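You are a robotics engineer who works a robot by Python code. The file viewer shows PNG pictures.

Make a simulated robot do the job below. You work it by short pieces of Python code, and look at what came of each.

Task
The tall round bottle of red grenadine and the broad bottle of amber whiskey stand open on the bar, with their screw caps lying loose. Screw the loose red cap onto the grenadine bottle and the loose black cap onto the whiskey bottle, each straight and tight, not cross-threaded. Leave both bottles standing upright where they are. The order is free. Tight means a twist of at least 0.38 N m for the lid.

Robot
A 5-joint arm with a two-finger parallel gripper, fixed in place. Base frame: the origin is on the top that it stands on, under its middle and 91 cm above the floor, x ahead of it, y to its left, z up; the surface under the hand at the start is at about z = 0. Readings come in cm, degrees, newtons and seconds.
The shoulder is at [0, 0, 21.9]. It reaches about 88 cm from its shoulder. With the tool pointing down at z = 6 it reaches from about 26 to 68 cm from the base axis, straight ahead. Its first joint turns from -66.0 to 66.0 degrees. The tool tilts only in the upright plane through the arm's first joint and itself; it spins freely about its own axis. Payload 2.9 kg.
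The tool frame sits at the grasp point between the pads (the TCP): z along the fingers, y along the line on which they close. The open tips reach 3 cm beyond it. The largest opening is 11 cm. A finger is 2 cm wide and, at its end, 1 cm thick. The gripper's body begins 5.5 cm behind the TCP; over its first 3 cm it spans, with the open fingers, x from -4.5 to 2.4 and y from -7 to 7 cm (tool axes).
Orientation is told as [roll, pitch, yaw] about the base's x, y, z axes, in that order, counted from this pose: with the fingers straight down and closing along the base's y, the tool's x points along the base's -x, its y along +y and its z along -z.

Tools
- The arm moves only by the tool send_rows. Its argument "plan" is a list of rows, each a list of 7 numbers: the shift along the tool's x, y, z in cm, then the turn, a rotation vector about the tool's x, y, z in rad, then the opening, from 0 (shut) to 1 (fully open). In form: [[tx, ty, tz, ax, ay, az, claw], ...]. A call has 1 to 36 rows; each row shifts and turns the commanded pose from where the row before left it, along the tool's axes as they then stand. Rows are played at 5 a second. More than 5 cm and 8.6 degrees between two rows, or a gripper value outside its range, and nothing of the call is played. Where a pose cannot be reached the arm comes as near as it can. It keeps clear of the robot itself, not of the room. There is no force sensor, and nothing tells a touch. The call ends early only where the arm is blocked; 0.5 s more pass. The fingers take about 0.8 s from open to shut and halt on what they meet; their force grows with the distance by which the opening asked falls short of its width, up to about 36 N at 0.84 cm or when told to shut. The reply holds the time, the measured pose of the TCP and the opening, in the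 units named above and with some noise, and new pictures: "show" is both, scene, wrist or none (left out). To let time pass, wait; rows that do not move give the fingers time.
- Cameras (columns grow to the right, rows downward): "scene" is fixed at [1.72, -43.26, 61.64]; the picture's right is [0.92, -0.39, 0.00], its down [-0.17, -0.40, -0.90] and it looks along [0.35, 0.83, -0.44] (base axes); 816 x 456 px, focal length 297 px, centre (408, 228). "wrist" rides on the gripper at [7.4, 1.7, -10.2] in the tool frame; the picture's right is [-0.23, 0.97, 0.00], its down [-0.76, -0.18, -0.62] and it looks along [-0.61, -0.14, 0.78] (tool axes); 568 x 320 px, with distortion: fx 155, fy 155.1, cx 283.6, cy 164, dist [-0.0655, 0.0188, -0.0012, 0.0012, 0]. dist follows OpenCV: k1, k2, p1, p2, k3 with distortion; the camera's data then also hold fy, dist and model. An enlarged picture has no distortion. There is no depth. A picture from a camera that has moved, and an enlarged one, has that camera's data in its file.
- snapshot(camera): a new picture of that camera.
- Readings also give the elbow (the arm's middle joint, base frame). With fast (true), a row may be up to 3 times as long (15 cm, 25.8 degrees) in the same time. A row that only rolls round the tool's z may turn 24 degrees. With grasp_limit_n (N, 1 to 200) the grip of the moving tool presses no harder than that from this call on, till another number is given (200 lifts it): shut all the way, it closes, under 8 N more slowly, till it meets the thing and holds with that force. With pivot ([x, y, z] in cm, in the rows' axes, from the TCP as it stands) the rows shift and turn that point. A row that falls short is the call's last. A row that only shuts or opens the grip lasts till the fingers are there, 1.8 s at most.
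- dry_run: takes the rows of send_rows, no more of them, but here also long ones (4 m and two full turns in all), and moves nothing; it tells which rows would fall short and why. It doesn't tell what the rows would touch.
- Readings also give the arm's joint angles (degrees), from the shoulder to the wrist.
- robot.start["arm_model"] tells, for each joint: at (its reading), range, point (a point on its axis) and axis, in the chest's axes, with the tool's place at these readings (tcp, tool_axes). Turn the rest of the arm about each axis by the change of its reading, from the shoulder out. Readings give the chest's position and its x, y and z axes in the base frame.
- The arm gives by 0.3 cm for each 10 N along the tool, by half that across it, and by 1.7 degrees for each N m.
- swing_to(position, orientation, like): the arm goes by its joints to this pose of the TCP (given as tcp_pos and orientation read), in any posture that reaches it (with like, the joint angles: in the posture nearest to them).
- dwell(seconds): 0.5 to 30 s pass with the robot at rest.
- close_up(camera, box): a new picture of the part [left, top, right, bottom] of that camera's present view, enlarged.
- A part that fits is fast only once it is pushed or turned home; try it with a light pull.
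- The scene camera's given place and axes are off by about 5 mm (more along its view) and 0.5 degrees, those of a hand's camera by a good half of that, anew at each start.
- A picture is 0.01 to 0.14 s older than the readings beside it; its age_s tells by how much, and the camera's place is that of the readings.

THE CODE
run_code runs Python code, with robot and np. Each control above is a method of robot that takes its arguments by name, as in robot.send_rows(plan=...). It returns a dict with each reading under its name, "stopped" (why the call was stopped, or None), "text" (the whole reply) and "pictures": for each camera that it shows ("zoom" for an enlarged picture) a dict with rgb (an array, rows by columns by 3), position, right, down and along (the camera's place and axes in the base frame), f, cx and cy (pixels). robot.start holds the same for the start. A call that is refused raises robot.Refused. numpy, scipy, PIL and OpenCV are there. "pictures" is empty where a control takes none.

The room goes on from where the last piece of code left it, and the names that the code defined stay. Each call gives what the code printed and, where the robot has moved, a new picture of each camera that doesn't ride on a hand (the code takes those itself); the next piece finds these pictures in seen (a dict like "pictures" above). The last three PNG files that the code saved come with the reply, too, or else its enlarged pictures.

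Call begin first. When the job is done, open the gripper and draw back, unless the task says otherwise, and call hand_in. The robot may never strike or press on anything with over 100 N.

Request:
begin()

```text
The code runs in /workdir/runs/start0.
time: 0.0
tcp_pos: [27.88, 15.08, 48.74]
orientation: [0.0, 0.0, 0.0]
finger_gap: 11.02
joint angles: [-28.4, -4.7, 0.0, 77.5, 0.0, 107.2, 28.5]
elbow: [0.28, 0.25, 55.79]
chest position: [-0.04, -0.07, 21.84]
chest axes: [[1.0, -0.0002, 0.0], [0.0002, 1.0, 0.0], [0.0, 0.0, 1.0]]
at 0 s; pictures: scene
```

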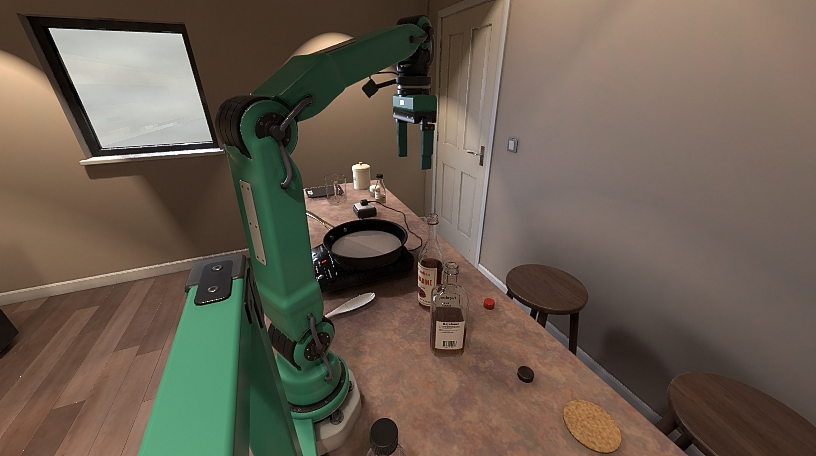

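```python
import numpy as np, cv2, json
from PIL import Image
print({k:v for k,v in robot.start.items() if k not in('pictures',)})
print({k:{a:b for a,b in v.items() if a!='rgb'} for k,v in robot.start['pictures'].items()})
w=robot.snapshot(camera='wrist')
print(w['text']); print({a:b for a,b in w['pictures']['wrist'].items() if a!='rgb'})
def save(p,name,s=1):
    im=Image.fromarray(p['rgb'] if isinstance(p,dict) else p)
    if s!=1: im=im.resize((int(im.width*s),int(im.height*s)),Image.LANCZOS)
    im.save(name)
save(w['pictures']['wrist'],'w.png',2)
z=robot.close_up(camera='scene',box=[380,190,580,400]); print(z['text']);print({a:b for a,b in z['pictures']['zoom'].items() if a!='rgb'})
save(z['pictures']['zoom'],'z.png')
```

```text
{'stopped': None, 'text': 'time: 0.0\ntcp_pos: [27.88, 15.08, 48.74]\norientation: [0.0, 0.0, 0.0]\nfinger_gap: 11.02\njoint angles: [-28.4, -4.7, 0.0, 77.5, 0.0, 107.2, 28.5]\nelbow: [0.28, 0.25, 55.79]\nchest position: [-0.04, -0.07, 21.84]\nchest axes: [[1.0, -0.0002, 0.0], [0.0002, 1.0, 0.0], [0.0, 0.0, 1.0]]', 'time': 0.0, 'tcp_pos': [27.88, 15.08, 48.74], 'orientation': [0.0, 0.0, 0.0], 'finger_gap': 11.02, 'joint angles': [-28.4, -4.7, 0.0, 77.5, 0.0, 107.2, 28.5], 'elbow': [0.28, 0.25, 55.79], 'chest position': [-0.04, -0.07, 21.84], 'chest axes': [[1.0, -0.0002, 0.0], [0.0002, 1.0, 0.0], [0.0, 0.0, 1.0]], 'arm_model': {'at': [-28.44, -4.7, 0.0, 77.48, 0.0, 107.22, 28.46], 'range': [[-64.0, 64.0], [-84.0, 118.0], [0.0, 0.0], [2.0, 147.0], [0.0, 0.0], [-107.0, 124.0], [-172.0, 172.0]], 'point': [[0.0, 0.0, -11.9], [0.0, 0.0, 0.0], [-0.74, -0.4, 10.17], [0.1, 0.05, 34.13], [8.48, 4.59, 40.12], [27.9, 15.11, 46.97], [27.9, 15.11, 40.37]], 'axis': [[0.0, 0.0, -1.0], [-0.4763, 0.8793, 0.0], [0.0, 0.0, 0.0], [-0.4763, 0.8793, 0.0], [0.0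, 0.0, 0.0], [-0.4763, 0.8793, 0.0], [0.0, 0.0, -1.0]], 'slides': [False, False, False, False, False, False, False], 'tcp': [27.9, 15.11, 26.87], 'tool_axes': [[-1.0, 0.0002, 0.0], [0.0002, 1.0, 0.0], [0.0, 0.0, -1.0]]}}
{'scene': {'position': array([  1.72, -43.26,  61.64]), 'right': array([ 0.9196, -0.3929,  0.    ]), 'down': array([-0.1726, -0.404 , -0.8983]), 'along': array([ 0.3529,  0.8261, -0.4394]), 'f': 297.3, 'cx': 408.0, 'cy': 228.0, 'age_s': 0.102}, 'wrist': {'position': array([20.44, 16.92, 58.97]), 'right': array([ 2.290e-01,  9.734e-01, -8.000e-04]), 'down': array([ 0.7616, -0.1787,  0.6229]), 'along': array([ 0.6063, -0.1433, -0.7822]), 'f': 155.0, 'cx': 283.6, 'cy': 164.0, 'fy': 155.1, 'dist': array([-0.0655,  0.0188, -0.0012,  0.0012,  0.    ]), 'model': 'radial', 'age_s': 0.098}}
taken
{'position': array([20.44, 16.92, 58.97]), 'right': array([ 2.290e-01,  9.734e-01, -8.000e-04]), 'down': array([ 0.7616, -0.1787,  0.6229]), 'along': array([ 0.6063, -0.1433, -0.7822]), 'f': 155.0, 'cx': 283.6, 'cy': 164.0, 'fy': 155.1, 'dist': array([-0.0655,  0.0188, -0.0012,  0.0012,  0.    ]), 'model': 'radial', 'age_s': 0.098}
2.17 times; it has an f, cx and cy of its own
{'position': array([  1.72, -43.26,  61.64]), 'right': array([ 0.9196, -0.3929,  0.    ]), 'down': array([-0.1726, -0.404 , -0.8983]), 'along': array([ 0.3529,  0.8261, -0.4394]), 'f': 645.5, 'cx': 251.7, 'cy': 82.5, 'age_s': 0.102}
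at 0 s; pictures: w.png, z.png
```

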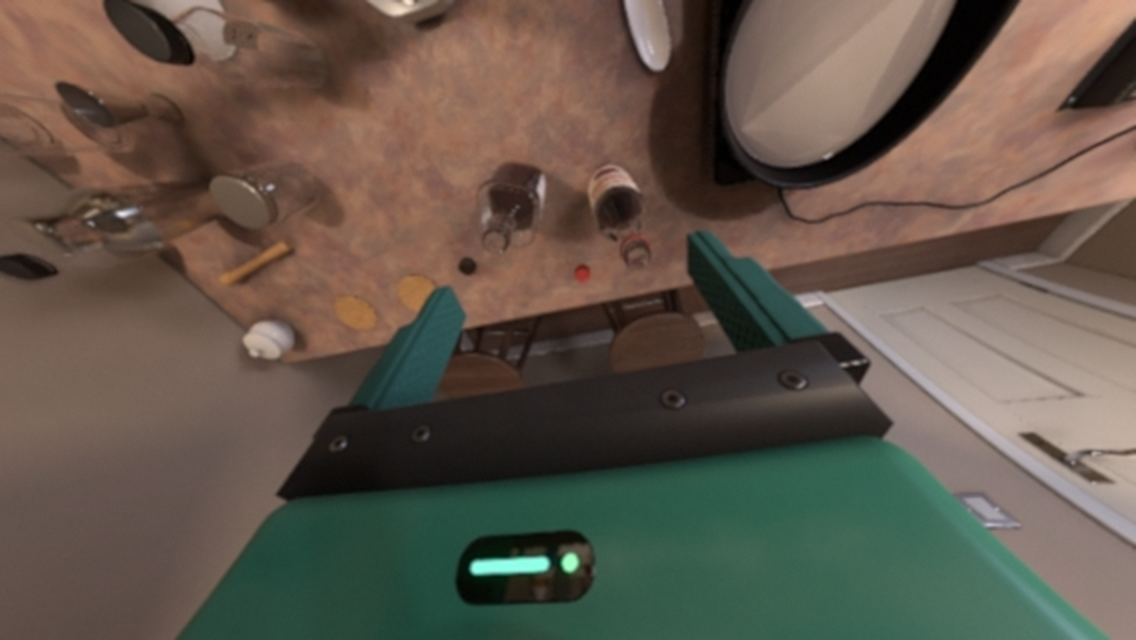

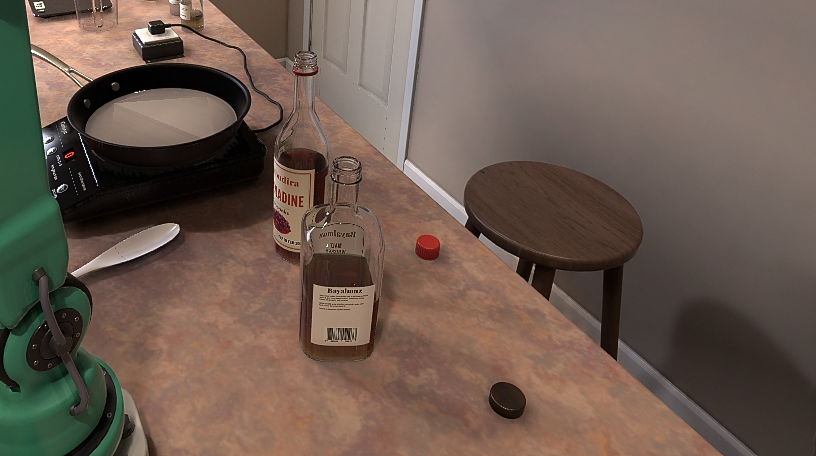

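```python
def ray(p,u,v):
    if 'dist' in p and p.get('dist') is not None:
        K=np.array([[p['f'],0,p['cx']],[0,p.get('fy',p['f']),p['cy']],[0,0,1.]])
        x,y=cv2.undistortPoints(np.array([[[u,v]]],float),K,np.array(p['dist'],float))[0,0]
    else:
        x=(u-p['cx'])/p['f'];y=(v-p['cy'])/p.get('fy',p['f'])
    d=np.array(p['along'])+x*np.array(p['right'])+y*np.array(p['down'])
    return np.array(p['position'],float),d/np.linalg.norm(d)
def onz(p,u,v,z=0):
    o,d=ray(p,u,v); return o+d*(z-o[2])/d[2]
def proj(p,X):
    X=np.atleast_2d(np.array(X,float))-p['position']
    c=np.stack([X@p['right'],X@p['down'],X@p['along']],1)
    K=np.array([[p['f'],0,p['cx']],[0,p.get('fy',p['f']),p['cy']],[0,0,1.]])
    D=np.array(p['dist'],float) if p.get('dist') is not None else np.zeros(5)
    return cv2.projectPoints(c,np.zeros(3),np.zeros(3),K,D)[0][:,0]
def tri(rays):
    A=np.zeros((3,3));b=np.zeros(3)
    for o,d in rays:
        M=np.eye(3)-np.outer(d,d);A+=M;b+=M@o
    X=np.linalg.solve(A,b)
    return X,[float(np.linalg.norm(np.cross(X-o,d))) for o,d in rays]
def zoom(cam,box,name=None):
    z=robot.close_up(camera=cam,box=[int(round(b)) for b in box])['pictures']['zoom']
    if name: save(z,name)
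    return z
z1=zoom('scene',[400,205,500,285],'z1.png')
z2=zoom('scene',[420,280,560,390],'z2.png')
z3=zoom('wrist',[220,70,350,160],'z3.png')
for z in (z1,z2,z3): print(z['rgb'].shape,z['f'],z['cx'],z['cy'])
```

```text
(456, 816, 3) 1694.5 168.6 131.1
(456, 816, 3) 1232.4 68.1 -215.6
(319, 568, 3) 532.7 279.5 332.6
at 0 s; pictures: z1.png, z2.png, z3.png
```

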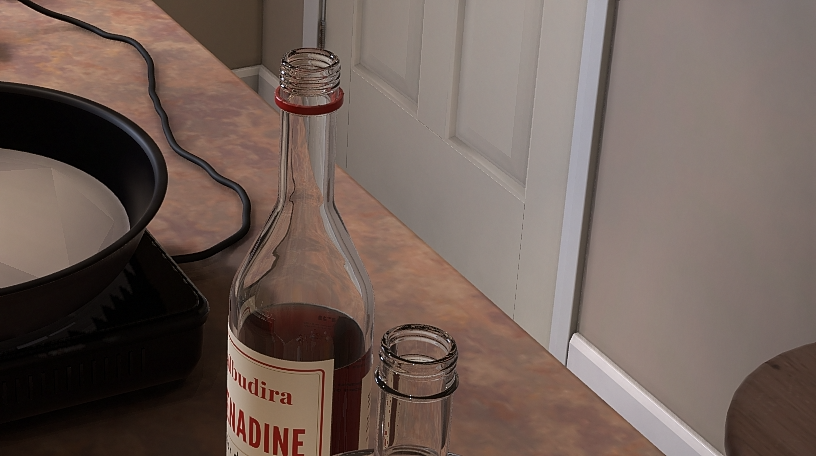

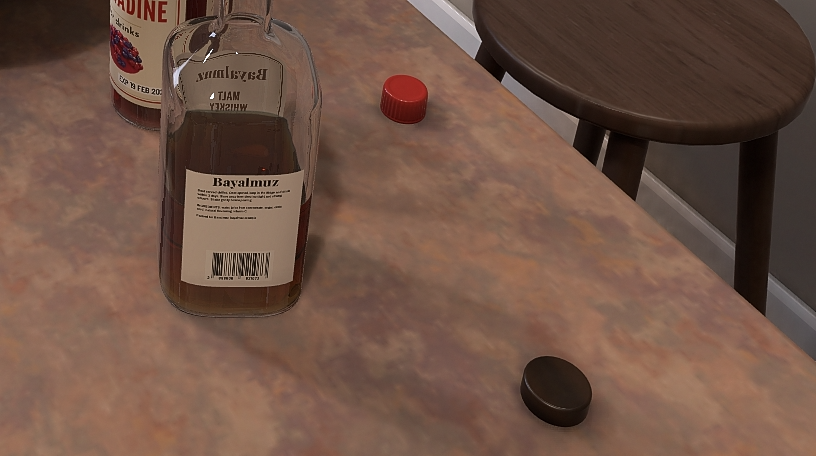

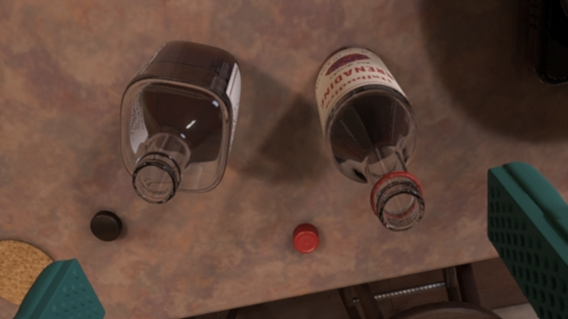

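```python
G,e=tri([ray(z1,311,59),ray(z3,401,209)]);print('gren mouth',G,e)
W,e=tri([ray(z1,419,343),ray(z3,154.5,184)]);print('whisk mouth',W,e)
RC,e=tri([ray(z2,404.5,89),ray(z3,306,241)]);print('red',RC,e)
BC,e=tri([ray(z2,557,383),ray(z3,104,227)]);print('black',BC,e)
print(onz(z2,404.5,89,2),onz(z2,557,383,1.3))
for X,zz,w_ in((G,z1,60),(W,z1,78),(RC,z2,48),(BC,z2,71)):
    print((X-zz['position'])@zz['along']*w_/zz['f'])
```

```text
gren mouth [35.88902827 20.61970147 29.91989177] [0.32053818374981363, 0.3205381837498055]
whisk mouth [33.00220458  5.16763195 24.35422575] [0.23938683473335198, 0.2393868347333584]
red [52.10657461 12.70007692  1.77529199] [0.33043255276509925, 0.3304325527651039]
black [ 45.02321433 -10.57028121   1.24361321] [0.34864082008502284, 0.3486408200850135]
[52.32806797 12.55468592  2.        ] [ 45.39604298 -10.59961339   1.3       ]
2.7890381946689407
3.1038396133516333
3.5176083513531013
3.965079998665226
at 0 s; pictures: none, as the robot has not moved
```

```python
from scipy.spatial.transform import Rotation as Rot
R0=np.diag([-1.,1,-1])
def Rz(a): return Rot.from_euler('z',a,degrees=True).as_matrix()
class S: pass
S.pos=np.array([27.9,15.1,48.74]); S.yaw=0.; S.claw=1.
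LOG=[]
def rd(r): 
    return f"t={r['time']:.1f} tcp={r['tcp_pos']} ori={r['orientation']} gap={r['finger_gap']} j={r['joint angles']} stop={r['stopped']} | cmd={np.round(S.pos,2)} yaw={S.yaw:.1f}"
def mkrows(pos,yaw,claw,step=2.5,astep=8.,n=None):
    d=np.array(pos,float)-S.pos; da=yaw-S.yaw
    if n is None: n=max(1,int(np.ceil(max(np.linalg.norm(d)/step,abs(da)/astep)-1e-9)))
    rows=[];st=[]
    for i in range(n):
        R=Rz(S.yaw+da*i/n)@R0
        t=R.T@(d/n)
        rows.append([*map(float,t),0.,0.,float(-np.radians(da/n)),float(claw)])
        st.append((S.pos+d*(i+1)/n,S.yaw+da*(i+1)/n))
    return rows,st
def go(pos=None,yaw=None,claw=None,step=2.5,astep=8.,n=None,hold=0,verbose=True,**kw):
    pos=S.pos.copy() if pos is None else pos; yaw=S.yaw if yaw is None else yaw; claw=S.claw if claw is None else claw
    rows,st=mkrows(pos,yaw,claw,step,astep,n)
    for _ in range(hold): rows.append([0,0,0,0,0,0,float(claw)]); st.append(st[-1])
    for i in range(0,len(rows),36):
        r=robot.send_rows(plan=rows[i:i+36],**kw)
        S.pos,S.yaw=st[min(i+36,len(rows))-1]; S.claw=claw
        LOG.append((S.pos.copy(),S.yaw,claw,{k:v for k,v in r.items() if k!='pictures'}))
        if r['stopped']:
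            print('STOPPED',r['text']); raise RuntimeError('stopped')
    if verbose: print(rd(r))
    return r
r=go([35.9,20.6,40],0)
print(r['text'])
r=go([35.9,20.6,36],0)
w=robot.snapshot(camera='wrist')['pictures']['wrist']; save(w,'w.png',2)
u,v=proj(w,G)[0]; print(u,v)
z=zoom('wrist',[u-47,v-27,u+47,v+26],'z.png'); print({a:b for a,b in z.items() if a!='rgb'})
```

```text
t=1.8 tcp=[35.9, 20.69, 40.06] ori=[0.0, 0.0, 0.0] gap=11.02 j=[-30.0, 8.1, 0.0, 78.2, 0.0, 93.7, 30.0] stop=None | cmd=[35.9 20.6 40. ] yaw=0.0
time: 1.8
tcp_pos: [35.9, 20.69, 40.06]
orientation: [0.0, 0.0, 0.0]
finger_gap: 11.02
joint angles: [-30.0, 8.1, 0.0, 78.2, 0.0, 93.7, 30.0]
elbow: [6.51, 3.71, 55.02]
joints allow a turn about the tool's z of: [140.0, -200.0]
chest position: [-0.04, -0.07, 21.84]
chest axes: [[1.0, 0.0, 0.0], [0.0, 1.0, 0.0], [0.0, 0.0, 1.0]]
t=2.6 tcp=[35.87, 20.75, 36.14] ori=[0.0, 0.0, 0.0] gap=11.02 j=[-30.0, 7.6, 0.0, 85.6, 0.0, 86.8, 30.0] stop=None | cmd=[35.9 20.6 36. ] yaw=0.0
281.87444794119125 126.76978414262607
{'position': array([28.52, 22.59, 46.38]), 'right': array([ 0.2287,  0.9735, -0.0021]), 'down': array([ 0.7633, -0.178 ,  0.621 ]), 'along': array([ 0.6042, -0.1436, -0.7839]), 'f': 915.2, 'cx': 294.3, 'cy': 383.9, 'age_s': 0.097}
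at 3 s; pictures: scene, w.png, z.png
```

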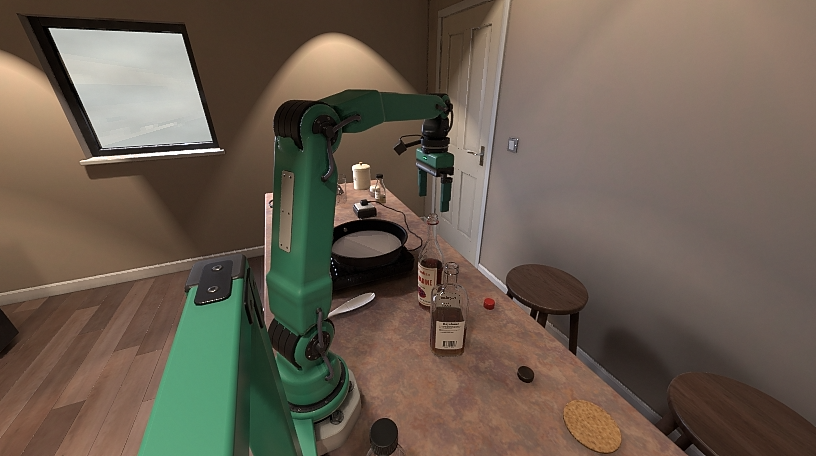

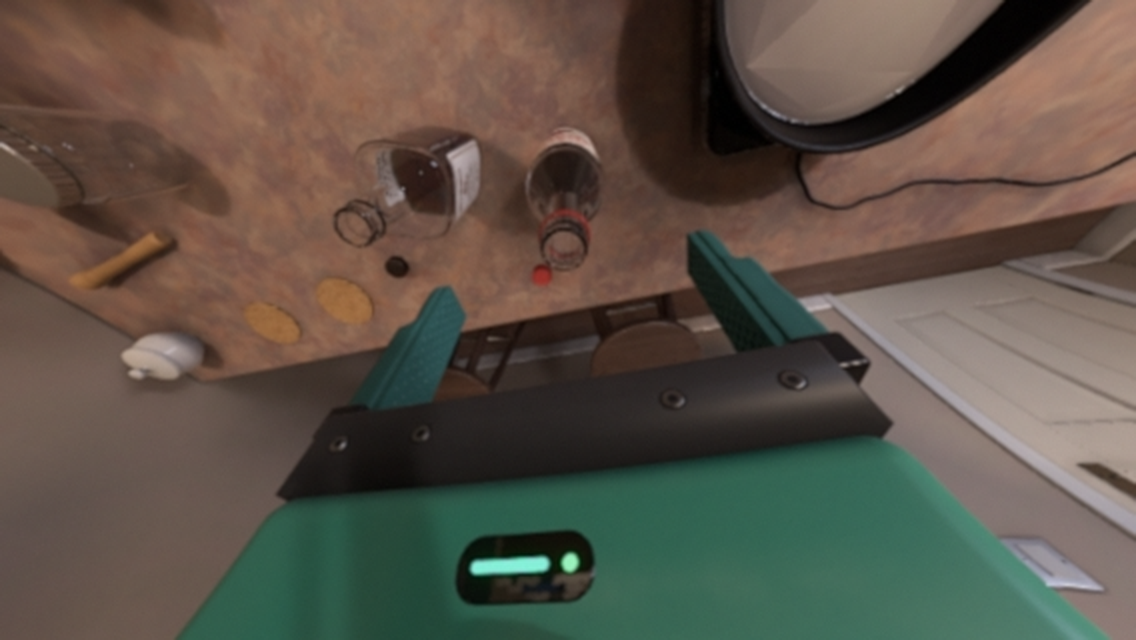

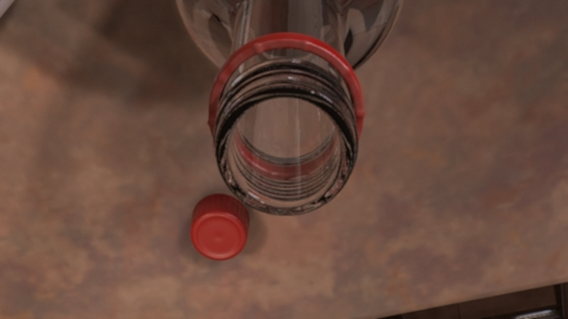

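```python
def meas(n=6,verbose=True):
    rs=[robot.dwell(seconds=0.5) for _ in range(n)]
    P=np.array([r['tcp_pos'] for r in rs]);O=np.array([r['orientation'] for r in rs]);J=np.array([r['joint angles'] for r in rs]);g=np.array([r['finger_gap'] for r in rs])
    if verbose: print('pos',P.mean(0).round(3),'sd',P.std(0).round(3),'ori',O.mean(0).round(2),O.std(0).round(2),'J',J.mean(0).round(2),'gap',g.mean().round(3),'| cmd',S.pos.round(3),round(S.yaw,2))
    return P.mean(0),O.mean(0),J.mean(0),g.mean()
meas(12)
VG=[]
def view(X,half=32):
    m=meas(6)
    w=robot.snapshot(camera='wrist')['pictures']['wrist']
    u,v=proj(w,X)[0]
    z=zoom('wrist',[u-47,v-27,u+47,v+26])
    z['m']=m; z['cmd']=(S.pos.copy(),S.yaw); z['full']=w
    return z
for yaw in (0,90,180,-90):
    go(yaw=yaw,astep=15); VG.append(view(G))
def sheet(ims,cols=2,name='s.png',s=1):
    ims=[i['rgb'] if isinstance(i,dict) else i for i in ims]
    h=max(i.shape[0] for i in ims);w=max(i.shape[1] for i in ims)
    rows=(len(ims)+cols-1)//cols
    o=np.zeros((rows*h,cols*w,3),np.uint8)
    for k,i in enumerate(ims): o[k//cols*h:k//cols*h+i.shape[0],k%cols*w:k%cols*w+i.shape[1]]=i
    save(o,name,s)
sheet(VG)
```

```text
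pos [35.879 20.749 36.169] sd [0.003 0.003 0.003] ori [0. 0. 0.] [0. 0. 0.] J [-30.     7.6    0.    85.51   0.    86.8   30.  ] gap 11.02 | cmd [35.9 20.6 36. ] 0.0
t=9.0 tcp=[35.88, 20.75, 36.17] ori=[0.0, 0.0, 0.0] gap=11.02 j=[-30.0, 7.6, 0.0, 85.5, 0.0, 86.8, 30.0] stop=None | cmd=[35.9 20.6 36. ] yaw=0.0
pos [35.88 20.75 36.17] sd [0. 0. 0.] ori [0. 0. 0.] [0. 0. 0.] J [-30.    7.6   0.   85.5   0.   86.8  30. ] gap 11.02 | cmd [35.9 20.6 36. ] 0.0
t=13.8 tcp=[35.88, 20.69, 36.05] ori=[0.0, 0.0, 90.1] gap=11.02 j=[-29.9, 7.4, 0.0, 86.0, 0.0, 86.6, -60.2] stop=None | cmd=[35.9 20.6 36. ] yaw=90.0
pos [35.88 20.71 36.05] sd [0. 0. 0.] ori [ 0.   0.  89.8] [0. 0. 0.] J [-29.9   7.5   0.   86.    0.   86.6 -60. ] gap 11.02 | cmd [35.9 20.6 36. ] 90.0
t=18.6 tcp=[36.01, 20.6, 36.04] ori=[-0.1, -0.1, 180.0] gap=11.02 j=[-29.8, 7.6, 0.0, 85.8, 0.0, 86.7, -150.2] stop=None | cmd=[35.9 20.6 36. ] yaw=180.0
pos [35.997 20.608 36.04 ] sd [0.005 0.004 0.   ] ori [-2.0000e-02 -1.8000e-01  1.7982e+02] [0.04 0.04 0.04] J [ -29.9    7.6    0.    85.8    0.    86.7 -150. ] gap 11.02 | cmd [35.9 20.6 36. ] 180.0
t=25.8 tcp=[35.85, 20.59, 36.08] ori=[-0.1, -0.1, -90.2] gap=11.02 j=[-29.8, 7.5, 0.0, 85.9, 0.0, 86.7, 120.0] stop=None | cmd=[35.9 20.6 36. ] yaw=-90.0
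pos [35.852 20.59  36.08 ] sd [0.004 0.    0.   ] ori [ -0.1   0.  -90.1] [0. 0. 0.] J [-29.8   7.5   0.   85.9   0.   86.7 119.9] gap 11.02 | cmd [35.9 20.6 36. ] -90.0
at 29 s; pictures: scene, s.png
```

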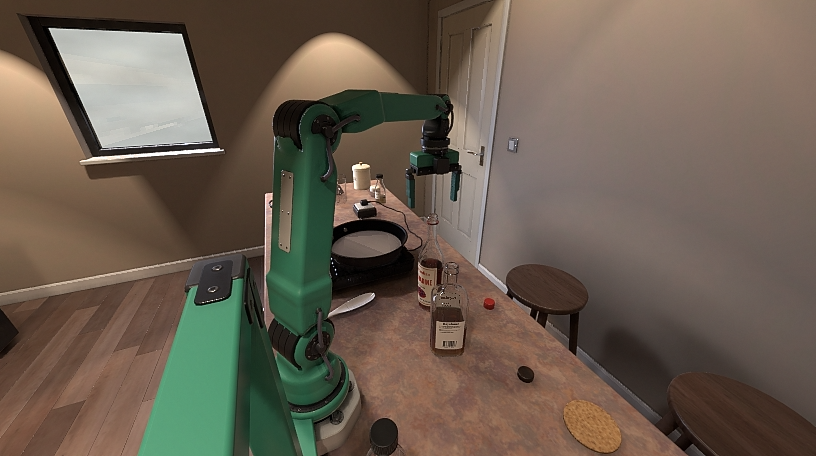

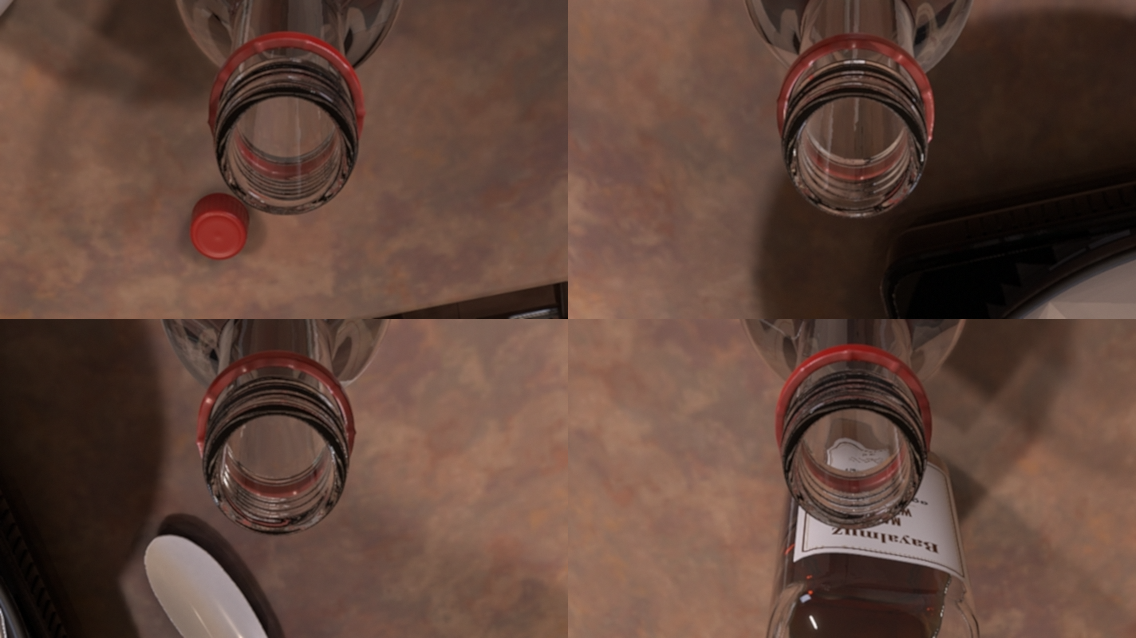

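```python
def rect(p,C,half=2.2,ppc=110):
    n=int(2*half*ppc)
    g=(np.arange(n)-(n-1)/2)/ppc
    xx,yy=np.meshgrid(g,-g)   # image right=+x, up=+y (seen from above)
    X=np.stack([C[0]+xx.ravel(),C[1]+yy.ravel(),np.full(n*n,C[2])],1)-p['position']
    d=X@p['along']
    u=(X@p['right'])/d*p['f']+p['cx'];v=(X@p['down'])/d*p['f']+p['cy']
    return cv2.remap(p['rgb'],(u-0.5).reshape(n,n).astype('f4'),(v-0.5).reshape(n,n).astype('f4'),cv2.INTER_CUBIC)
def ring(im,rs,c=(0,0),ppc=110,col=(0,255,0)):
    im=im.copy();n=im.shape[0]
    for r in rs:
        for a in np.arange(0,360,6):
            x=(n-1)/2+(c[0]+r*np.cos(np.radians(a)))*ppc;y=(n-1)/2-(c[1]+r*np.sin(np.radians(a)))*ppc
            cv2.circle(im,(int(round(x)),int(round(y))),1,col,-1)
    cv2.drawMarker(im,(int((n-1)/2+c[0]*ppc),int((n-1)/2-c[1]*ppc)),col,cv2.MARKER_CROSS,10)
    return im
def bright(im,g=0.7): return (255*(im/255.)**g).astype(np.uint8)
sheet([ring(bright(rect(p,G)),[1.35]) for p in VG])
```

```text
at 29 s; pictures: s.png
```

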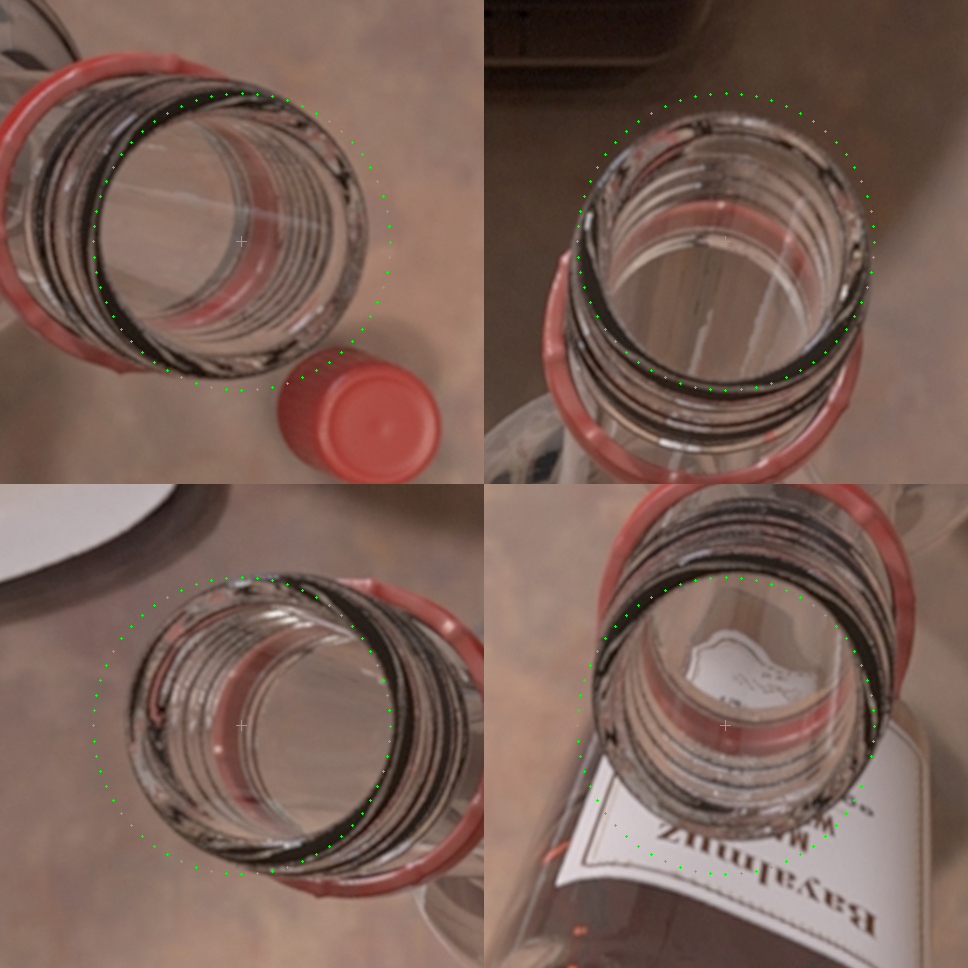

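```python
G=np.array([35.94,20.68,29.7])
go([33.0,5.2,37],-90)
go([33.0,5.2,30.5],-90)
VW=[]
for yaw in (-90,0,90,-180):
    if yaw==-180: go(yaw=-175,astep=15)
    else: go(yaw=yaw,astep=15)
    VW.append(view(W))
sheet([ring(bright(rect(p,W)),[1.45]) for p in VW])
```

```text
t=30.8 tcp=[32.82, 4.98, 36.81] ori=[0.0, 0.0, -90.1] gap=11.02 j=[-8.7, -6.2, 0.0, 99.4, 0.0, 86.9, 98.7] stop=None | cmd=[33.   5.2 37. ] yaw=-90.0
t=31.9 tcp=[32.81, 5.18, 30.42] ori=[-0.1, 0.0, -90.1] gap=11.02 j=[-8.9, -5.5, 0.0, 109.7, 0.0, 76.0, 99.0] stop=None | cmd=[33.   5.2 30.5] yaw=-90.0
t=32.1 tcp=[32.81, 5.17, 30.4] ori=[-0.1, 0.0, -90.1] gap=11.02 j=[-8.9, -5.5, 0.0, 109.7, 0.0, 75.9, 99.0] stop=None | cmd=[33.   5.2 30.5] yaw=-90.0
pos [32.81  5.18 30.42] sd [0. 0. 0.] ori [ -0.1   0.  -90.1] [0. 0. 0.] J [ -8.9  -5.5   0.  109.6   0.   76.   99. ] gap 11.02 | cmd [33.   5.2 30.5] -90.0
t=36.9 tcp=[32.91, 5.21, 30.43] ori=[0.1, 0.0, 0.0] gap=11.02 j=[-9.0, -5.4, 0.0, 109.4, 0.0, 76.0, 9.0] stop=None | cmd=[33.   5.2 30.5] yaw=0.0
pos [32.92  5.21 30.43] sd [0. 0. 0.] ori [ 0.1  0.  -0.1] [0. 0. 0.] J [ -9.   -5.4   0.  109.4   0.   76.    9.1] gap 11.02 | cmd [33.   5.2 30.5] 0.0
t=41.7 tcp=[32.91, 5.21, 30.42] ori=[0.1, 0.1, 90.0] gap=11.02 j=[-9.0, -5.4, 0.0, 109.4, 0.0, 76.0, -81.0] stop=None | cmd=[33.   5.2 30.5] yaw=90.0
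pos [32.91  5.21 30.42] sd [0. 0. 0.] ori [ 0.1  0.  89.9] [0. 0. 0.] J [ -9.    -5.4    0.   109.4    0.    76.   -80.82] gap 11.02 | cmd [33.   5.2 30.5] 90.0
t=48.7 tcp=[33.09, 5.11, 30.49] ori=[-0.1, -0.1, -163.8] gap=11.02 j=[-8.8, -5.2, 0.0, 109.3, 0.0, 76.1, 172.6] stop=None | cmd=[33.   5.2 30.5] yaw=-175.0
pos [33.09  5.12 30.49] sd [0. 0. 0.] ori [ 0.000e+00 -8.000e-02 -1.637e+02] [0.   0.04 0.  ] J [ -8.8  -5.2   0.  109.3   0.   76.1 172.5] gap 11.02 | cmd [33.   5.2 30.5] -175.0
at 52 s; pictures: scene, s.png
```

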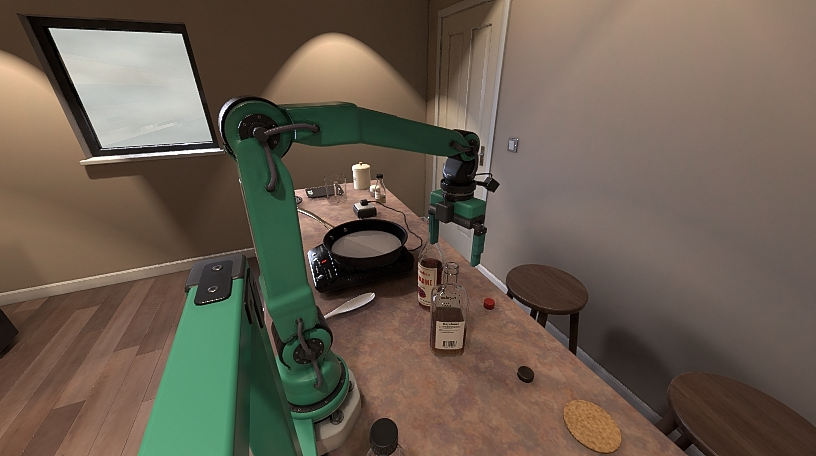

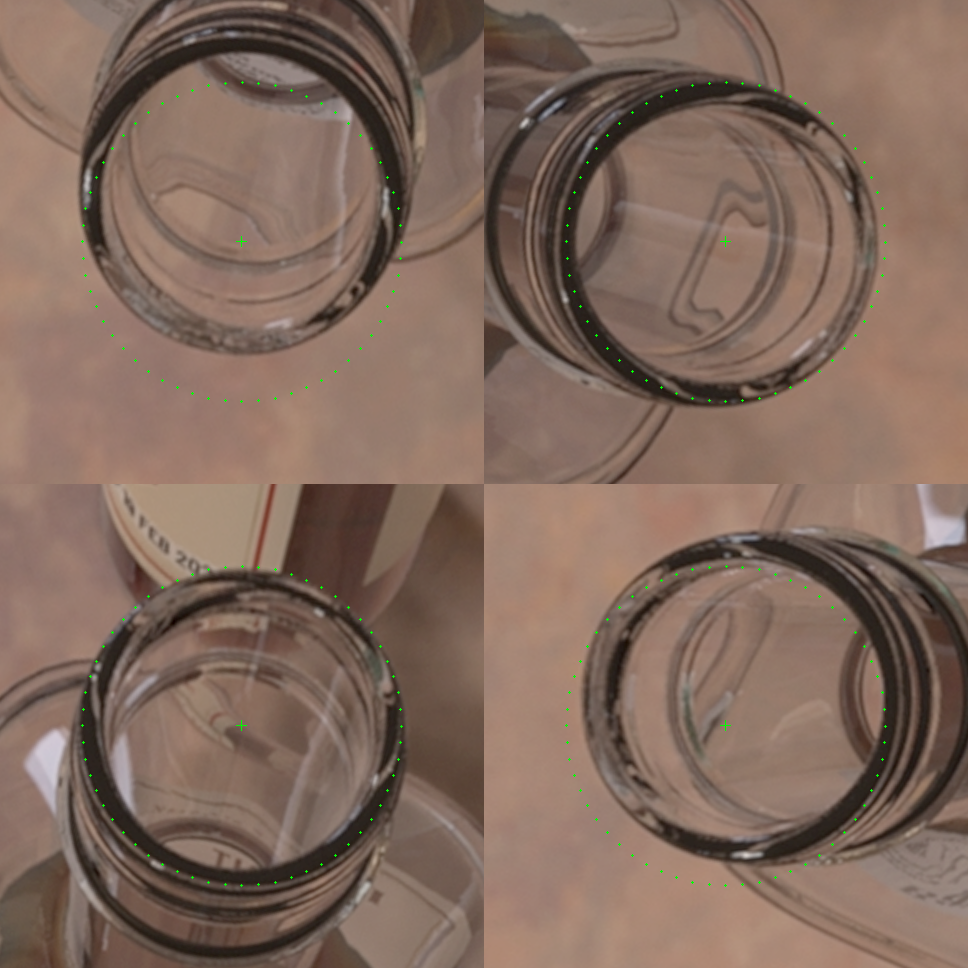

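```python
print(LOG[-1][3]['text'])
r=robot.send_rows(plan=[[0,0,0,0,0,float(-np.radians(15)),1.]]*2)
print(r['text'])
```

```text
time: 48.7
tcp_pos: [33.09, 5.11, 30.49]
orientation: [-0.1, -0.1, -163.8]
finger_gap: 11.02
joint angles: [-8.8, -5.2, 0.0, 109.3, 0.0, 76.1, 172.6]
elbow: [-0.06, 0.04, 55.82]
out of reach, approached as far as the arm can: row 18 (row 18: joint 5 at its end (1 is at the shoulder); short by 0.1 cm and 11.0 degrees)
joints allow a turn about the tool's z of: [0.0, -340.0]
chest position: [-0.04, -0.07, 21.84]
chest axes: [[1.0, 0.0, 0.0], [0.0, 1.0, 0.0], [0.0, 0.0, 1.0]]
time: 52.7
tcp_pos: [33.12, 5.16, 30.58]
orientation: [-0.1, -0.1, -133.7]
finger_gap: 11.02
joint angles: [-8.8, -5.2, 0.0, 109.2, 0.0, 76.2, 142.5]
elbow: [-0.06, 0.04, 55.82]
joints allow a turn about the tool's z of: [30.0, -310.0]
chest position: [-0.04, -0.07, 21.84]
chest axes: [[1.0, 0.0, 0.0], [0.0, 1.0, 0.0], [0.0, 0.0, 1.0]]
at 53 s; pictures: scene
```

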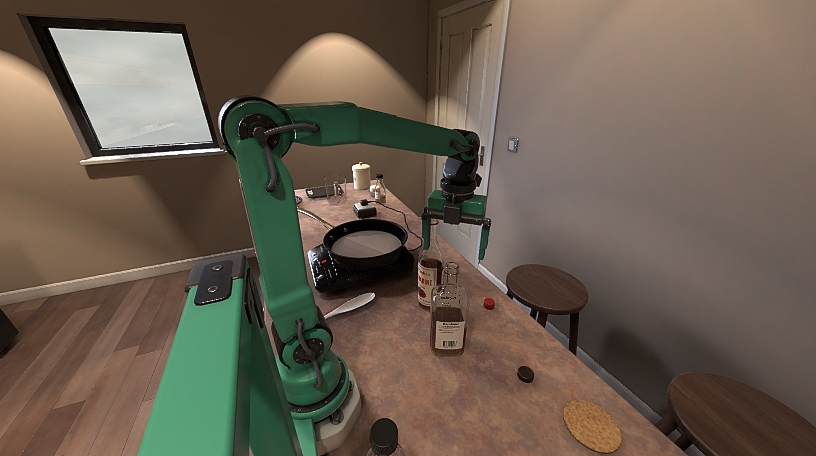

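```python
S.yaw=-133.8
_go=go
def go(*a,**k):
    r=_go(*a,**k)
    if 'out of reach' in r['text'] or 'block' in r['text']: print('!!',r['text'])
    return r
go(yaw=0,astep=15)
P0=S.pos.copy(); T=[]
def both():
    z=view(W); z['sc']=zoom('scene',[400,190,536,266]); return z
T.append(both())
for d in ([0,2,0],[0,-2,0],[2,0,0],[-2,0,0],[0,0,2]):
    go(P0+d,verbose=False); go(P0,step=1,verbose=False); T.append(both())
def gray(im): return cv2.cvtColor(im,cv2.COLOR_RGB2GRAY).astype('f4')
def shift(a,b,mask=None):
    M=np.eye(2,3,dtype='f4')
    cc,M=cv2.findTransformECC(gray(a),gray(b),M,cv2.MOTION_TRANSLATION,(3,200,1e-6),mask,5)
    return M[:,2]
ref=rect(T[0],W)
mask=np.zeros(ref.shape[:2],np.uint8);cv2.circle(mask,(238,243),170,255,-1);cv2.circle(mask,(238,243),130,0,-1)
for t in T:
    s=shift(ref,rect(t,W),mask)/110*[1,-1]
    print('read',t['m'][0].round(2),t['m'][1].round(1),'cam',t['position'],'apparent mouth shift',s.round(3))
sheet([ring(bright(rect(p,W)),[1.45]) for p in T],3)
save(T[0]['sc'],'z.png')
```

```text
t=55.1 tcp=[33.09, 5.13, 30.56] ori=[0.0, 0.0, 0.3] gap=11.02 j=[-8.8, -5.4, 0.0, 109.4, 0.0, 76.0, 8.5] stop=None | cmd=[33.   5.2 30.5] yaw=0.0
pos [33.098  5.13  30.56 ] sd [0.004 0.    0.   ] ori [ 0.   -0.08  0.12] [0.   0.04 0.04] J [ -8.8  -5.4   0.  109.4   0.   76.    8.6] gap 11.02 | cmd [33.   5.2 30.5] 0.0
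pos [32.91  5.21 30.53] sd [0. 0. 0.] ori [ 0.  -0.1  0.1] [0. 0. 0.] J [ -8.88  -5.5    0.   109.5    0.    76.     8.7 ] gap 11.02 | cmd [33.   5.2 30.5] 0.0
pos [33.09   5.122 30.61 ] sd [0.    0.004 0.   ] ori [ 0.  -0.1  0.1] [0. 0. 0.] J [ -8.8   -5.42   0.   109.5    0.    76.     8.7 ] gap 11.02 | cmd [33.   5.2 30.5] 0.0
pos [32.918  5.045 30.3  ] sd [0.004 0.005 0.   ] ori [ 0.  -0.1  0.1] [0. 0. 0.] J [ -8.8  -5.4   0.  109.5   0.   75.9   8.6] gap 11.02 | cmd [33.   5.2 30.5] 0.0
pos [32.945  5.14  30.5  ] sd [0.005 0.    0.   ] ori [ 0.  -0.1  0.1] [0. 0. 0.] J [ -8.8  -5.3   0.  109.5   0.   75.9   8.7] gap 11.02 | cmd [33.   5.2 30.5] 0.0
pos [33.06   5.045 30.468] sd [0.    0.005 0.004] ori [ 0.  -0.1  0.1] [0. 0. 0.] J [ -8.7   -5.3    0.   109.3    0.    75.98   8.6 ] gap 11.02 | cmd [33.   5.2 30.5] 0.0
read [33.1   5.13 30.56] [ 0.  -0.1  0.1] cam [25.71  6.89 40.85] apparent mouth shift [ 0. -0.]
read [32.91  5.21 30.53] [ 0.  -0.1  0.1] cam [25.46  6.9  40.75] apparent mouth shift [-0.197 -0.002]
read [33.09  5.12 30.61] [ 0.  -0.1  0.1] cam [25.5   6.87 40.75] apparent mouth shift [-0.191 -0.001]
read [32.92  5.04 30.3 ] [ 0.  -0.1  0.1] cam [25.51  6.85 40.73] apparent mouth shift [-0.188 -0.007]
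read [32.94  5.14 30.5 ] [ 0.  -0.1  0.1] cam [25.66  6.91 40.73] apparent mouth shift [-0.077  0.039]
read [33.06  5.04 30.47] [ 0.  -0.1  0.1] cam [25.71  6.89 40.77] apparent mouth shift [-0.083  0.039]
at 81 s; pictures: scene, s.png, z.png
```

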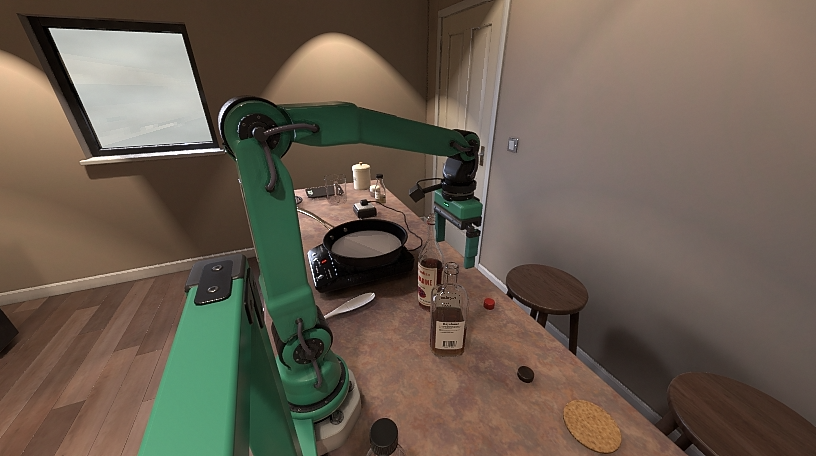

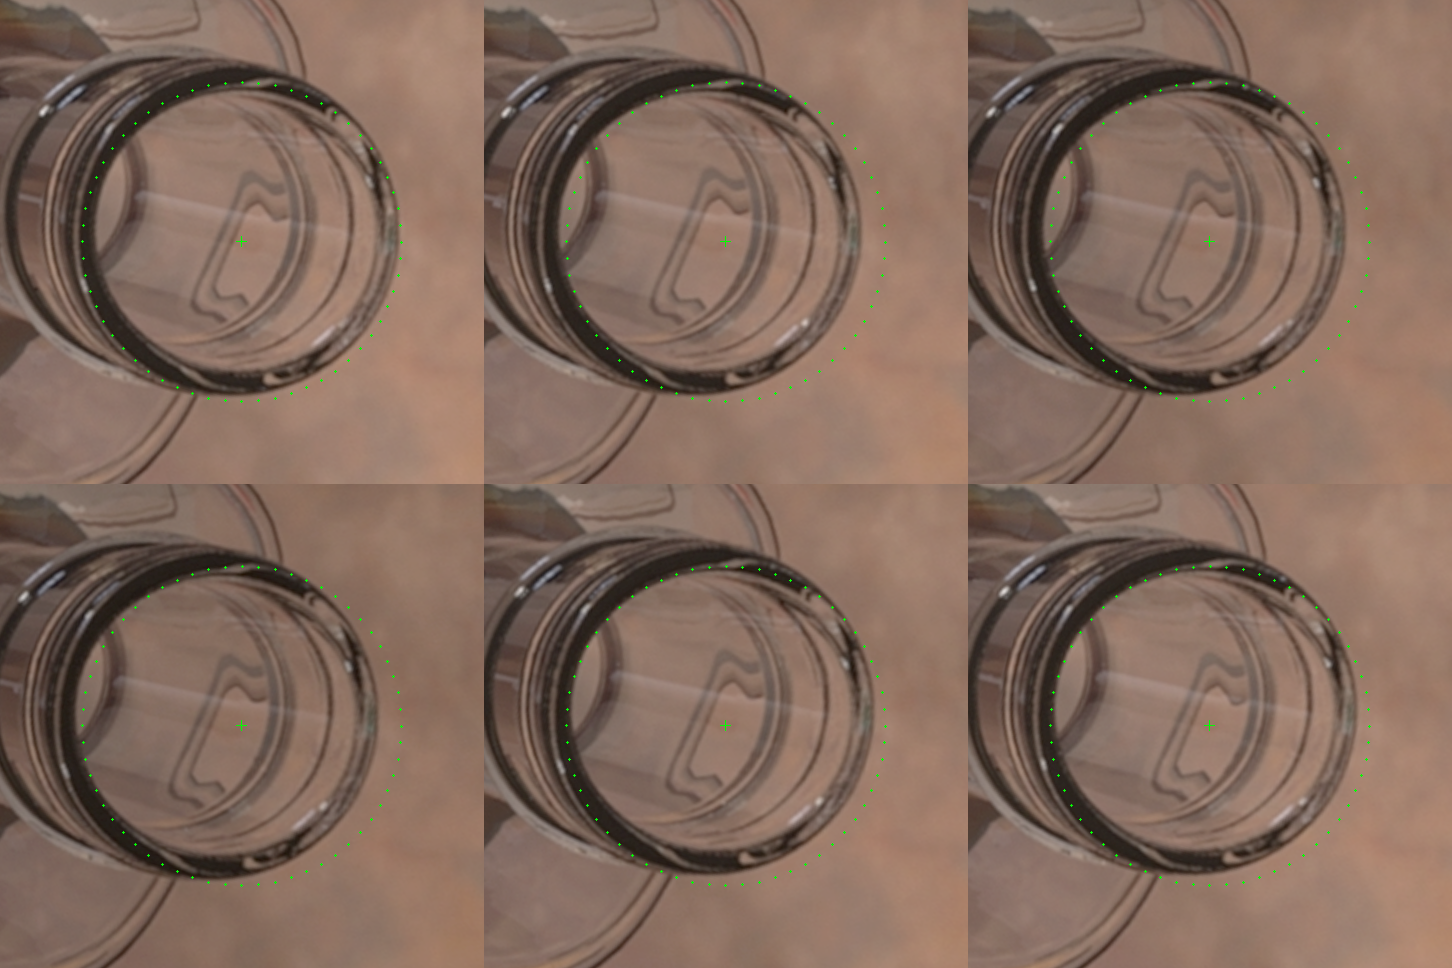

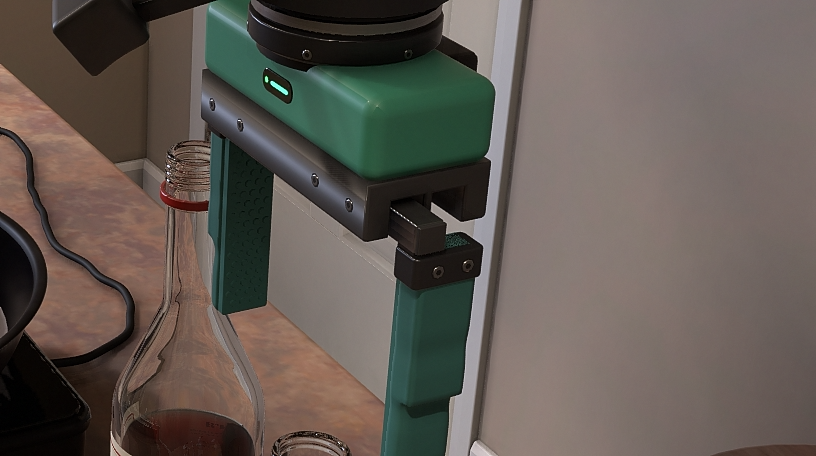

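```python
def withpose(p,q):
    p=dict(p)
    for k in('position','right','down','along'): p[k]=q[k]
    return p
m2=np.zeros((456,816),np.uint8);m2[10:230,210:490]=255
for t in T:
    s=shift(ref,rect(withpose(t,T[0]),W),mask)/110*[1,-1]
    s2=shift(T[0]['sc']['rgb'],t['sc']['rgb'],m2)*57/T[0]['sc']['f']
    print('true shift by wrist',(-s).round(3),'scene',s2.round(3),t['right'],t['along'])
for l in LOG:
    print((np.array(l[3]['tcp_pos'])-l[0]).round(2),round(l[3]['orientation'][2]-l[1],2))
```

```text
true shift by wrist [-0.  0.] scene [-0. -0.] [ 2.264e-01  9.741e-01 -7.000e-04] [ 0.6075 -0.1418 -0.7816]
true shift by wrist [-0.103  0.034] scene [-0.092  0.012] [ 2.248e-01  9.744e-01 -8.000e-04] [ 0.6075 -0.1409 -0.7817]
true shift by wrist [-0.066  0.004] scene [-0.048  0.016] [ 2.248e-01  9.745e-01 -8.000e-04] [ 0.6076 -0.1409 -0.7816]
true shift by wrist [-0.069 -0.01 ] scene [-0.033  0.045] [ 2.248e-01  9.745e-01 -9.000e-04] [ 0.6075 -0.1409 -0.7817]
true shift by wrist [-0.03   0.013] scene [-0.007  0.048] [ 2.246e-01  9.745e-01 -6.000e-04] [ 0.6076 -0.1405 -0.7817]
true shift by wrist [ 0.044 -0.014] scene [0.046 0.005] [ 2.246e-01  9.745e-01 -6.000e-04] [ 0.6075 -0.1405 -0.7818]
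[0.   0.09 0.06] 0.0
[-0.03  0.15  0.14] 0.0
[-0.02  0.15  0.17] 0.0
[-0.02  0.09  0.05] 0.1
[0.11 0.   0.04] 0.0
[-0.05 -0.01  0.08] -0.2
[-0.18 -0.22 -0.19] -0.1
[-0.19 -0.02 -0.08] -0.1
[-0.19 -0.03 -0.1 ] -0.1
[-0.09  0.01 -0.07] 0.0
[-0.09  0.01 -0.08] 0.0
[ 0.09 -0.09 -0.01] 11.2
[ 0.09 -0.07  0.06] 0.3
[ 0.07 -0.03  0.13] 0.1
[-0.08  0.01  0.03] 0.1
[ 0.09 -0.1  -0.01] 0.1
[ 0.09 -0.08  0.1 ] 0.1
[ 0.13 -0.07 -0.04] 0.1
[-0.07 -0.15 -0.2 ] 0.1
[0.02 0.03 0.  ] 0.1
[-0.06 -0.06 -0.01] 0.1
[ 0.17  0.07 -0.06] 0.1
[ 0.07 -0.17 -0.03] 0.1
at 81 s; pictures: none, as the robot has not moved
```

```python
CAM=np.array([7.4,1.7,-10.2])
def camR(p): return np.stack([p['right'],p['down'],p['along']],1)
Ct=R0.T@camR(robot.start['pictures']['wrist'])   # camera axes in tool frame (approx.)
print(Ct, np.array(robot.start['arm_model']['tool_axes']))
Ct=np.array(robot.start['arm_model']['tool_axes'])@camR(robot.start['pictures']['wrist'])
def toolR(p):
    U,s,Vt=np.linalg.svd(camR(p)@Ct.T); return U@Vt
def toolrpy(p): return Rot.from_matrix(toolR(p)@R0.T).as_euler('xyz',degrees=True)
def fixp(p):
    q=dict(p); q['position']=p['cmd'][0]+toolR(p)@CAM; return q
def view(X):
    robot.dwell(seconds=0.6)
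    u,v=proj(dict(position=S.pos+Rz(S.yaw)@R0@CAM,right=Rz(S.yaw)@R0@Ct[:,0],down=Rz(S.yaw)@R0@Ct[:,1],along=Rz(S.yaw)@R0@Ct[:,2],f=155.,cx=283.6,cy=164.,dist=[-0.0655,0.0188,-0.0012,0.0012,0]),X)[0]
    z=zoom('wrist',[u-47,v-27,u+47,v+26]); z['cmd']=(S.pos.copy(),S.yaw); return z
VW2=[]
for yaw in (-135,-90,-45,0,45,90,135,90,45,0,-45,-90,-135):
    go(yaw=yaw,astep=15,verbose=False); VW2.append(view(W))
def rect_t(p,C,half=2.2,ppc=110):
    im=rect(p,C,half,ppc);n=im.shape[0]
    M=cv2.getRotationMatrix2D(((n-1)/2,(n-1)/2),-toolrpy(p)[2],1)
    return cv2.warpAffine(im,M,(n,n))
def centre(V,C,r,iref=0,c0=(-0.15,0)):
    ims=[rect_t(fixp(p),C) for p in V]
    mask=np.zeros(ims[0].shape[:2],np.uint8);c=(int(241+c0[0]*110),int(241-c0[1]*110));cv2.circle(mask,c,int((r+.12)*110),255,-1);cv2.circle(mask,c,int((r-.35)*110),0,-1)
    A=[];b=[]
    for p,im in zip(V,ims):
        M=np.eye(2,3,dtype='f4')
        f=lambda i: cv2.GaussianBlur(np.log(gray(i)+10),(0,0),4)
        try:
            cc,M=cv2.findTransformECC(f(ims[iref]),f(im),M,cv2.MOTION_TRANSLATION,(3,200,1e-6),mask,5)
        except Exception as ex: print('fail');continue
        s=M[:,2]/110*[1,-1];R=Rz(toolrpy(p)[2])[:2,:2]
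        A.append(np.hstack([R.T,np.eye(2)]));b.append(s);print(round(toolrpy(p)[2],2),s.round(3),round(cc,2))
    A=np.vstack(A);b=np.hstack(b);x=np.linalg.lstsq(A,b,rcond=None)[0]
    print('centre',C[:2]+x[:2],'res',(A@x-b).round(2))
    return ims
ims=centre(VW2,W,1.45,3)
sheet([ring(bright(i),[1.45]) for i in ims[:12]],4,s=0.7)
ims=centre(VG,G,1.3)
```

```text
[[-2.290e-01 -7.616e-01 -6.063e-01]
 [ 9.734e-01 -1.787e-01 -1.433e-01]
 [ 8.000e-04 -6.229e-01  7.822e-01]] [[-1.e+00  2.e-04  0.e+00]
 [ 2.e-04  1.e+00  0.e+00]
 [ 0.e+00  0.e+00 -1.e+00]]
fail
-89.77 [-0.106 -0.214] 0.92
-44.93 [-0.111 -0.074] 0.92
0.01 [-0.  0.] 1.0
45.02 [0.123 0.002] 0.92
90.09 [ 0.187 -0.156] 0.71
135.14 [ 0.179 -0.223] 0.61
90.13 [ 0.221 -0.109] 0.71
45.19 [ 0.153 -0.008] 0.93
0.46 [0.014 0.022] 1.0
-44.6 [-0.058 -0.128] 0.94
-89.63 [-0.067 -0.2  ] 0.92
-134.71 [-0.042 -0.219] 0.87
centre [32.96251506  5.31356418] res [ 0.01  0.02  0.03 -0.    0.01 -0.    0.   -0.02  0.01  0.04  0.   -0.
 -0.02 -0.   -0.03 -0.01 -0.   -0.03 -0.02  0.05 -0.03  0.01  0.02 -0.06]
0.01 [-0. -0.] 1.0
fail
179.98 [ 0.007 -0.026] 0.11
-90.07 [0.505 0.231] 0.43
centre [35.99847374 20.56451255] res [ 0.19 -0.07  0.07  0.19 -0.26 -0.12]
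at 105 s; pictures: scene, s.png
```

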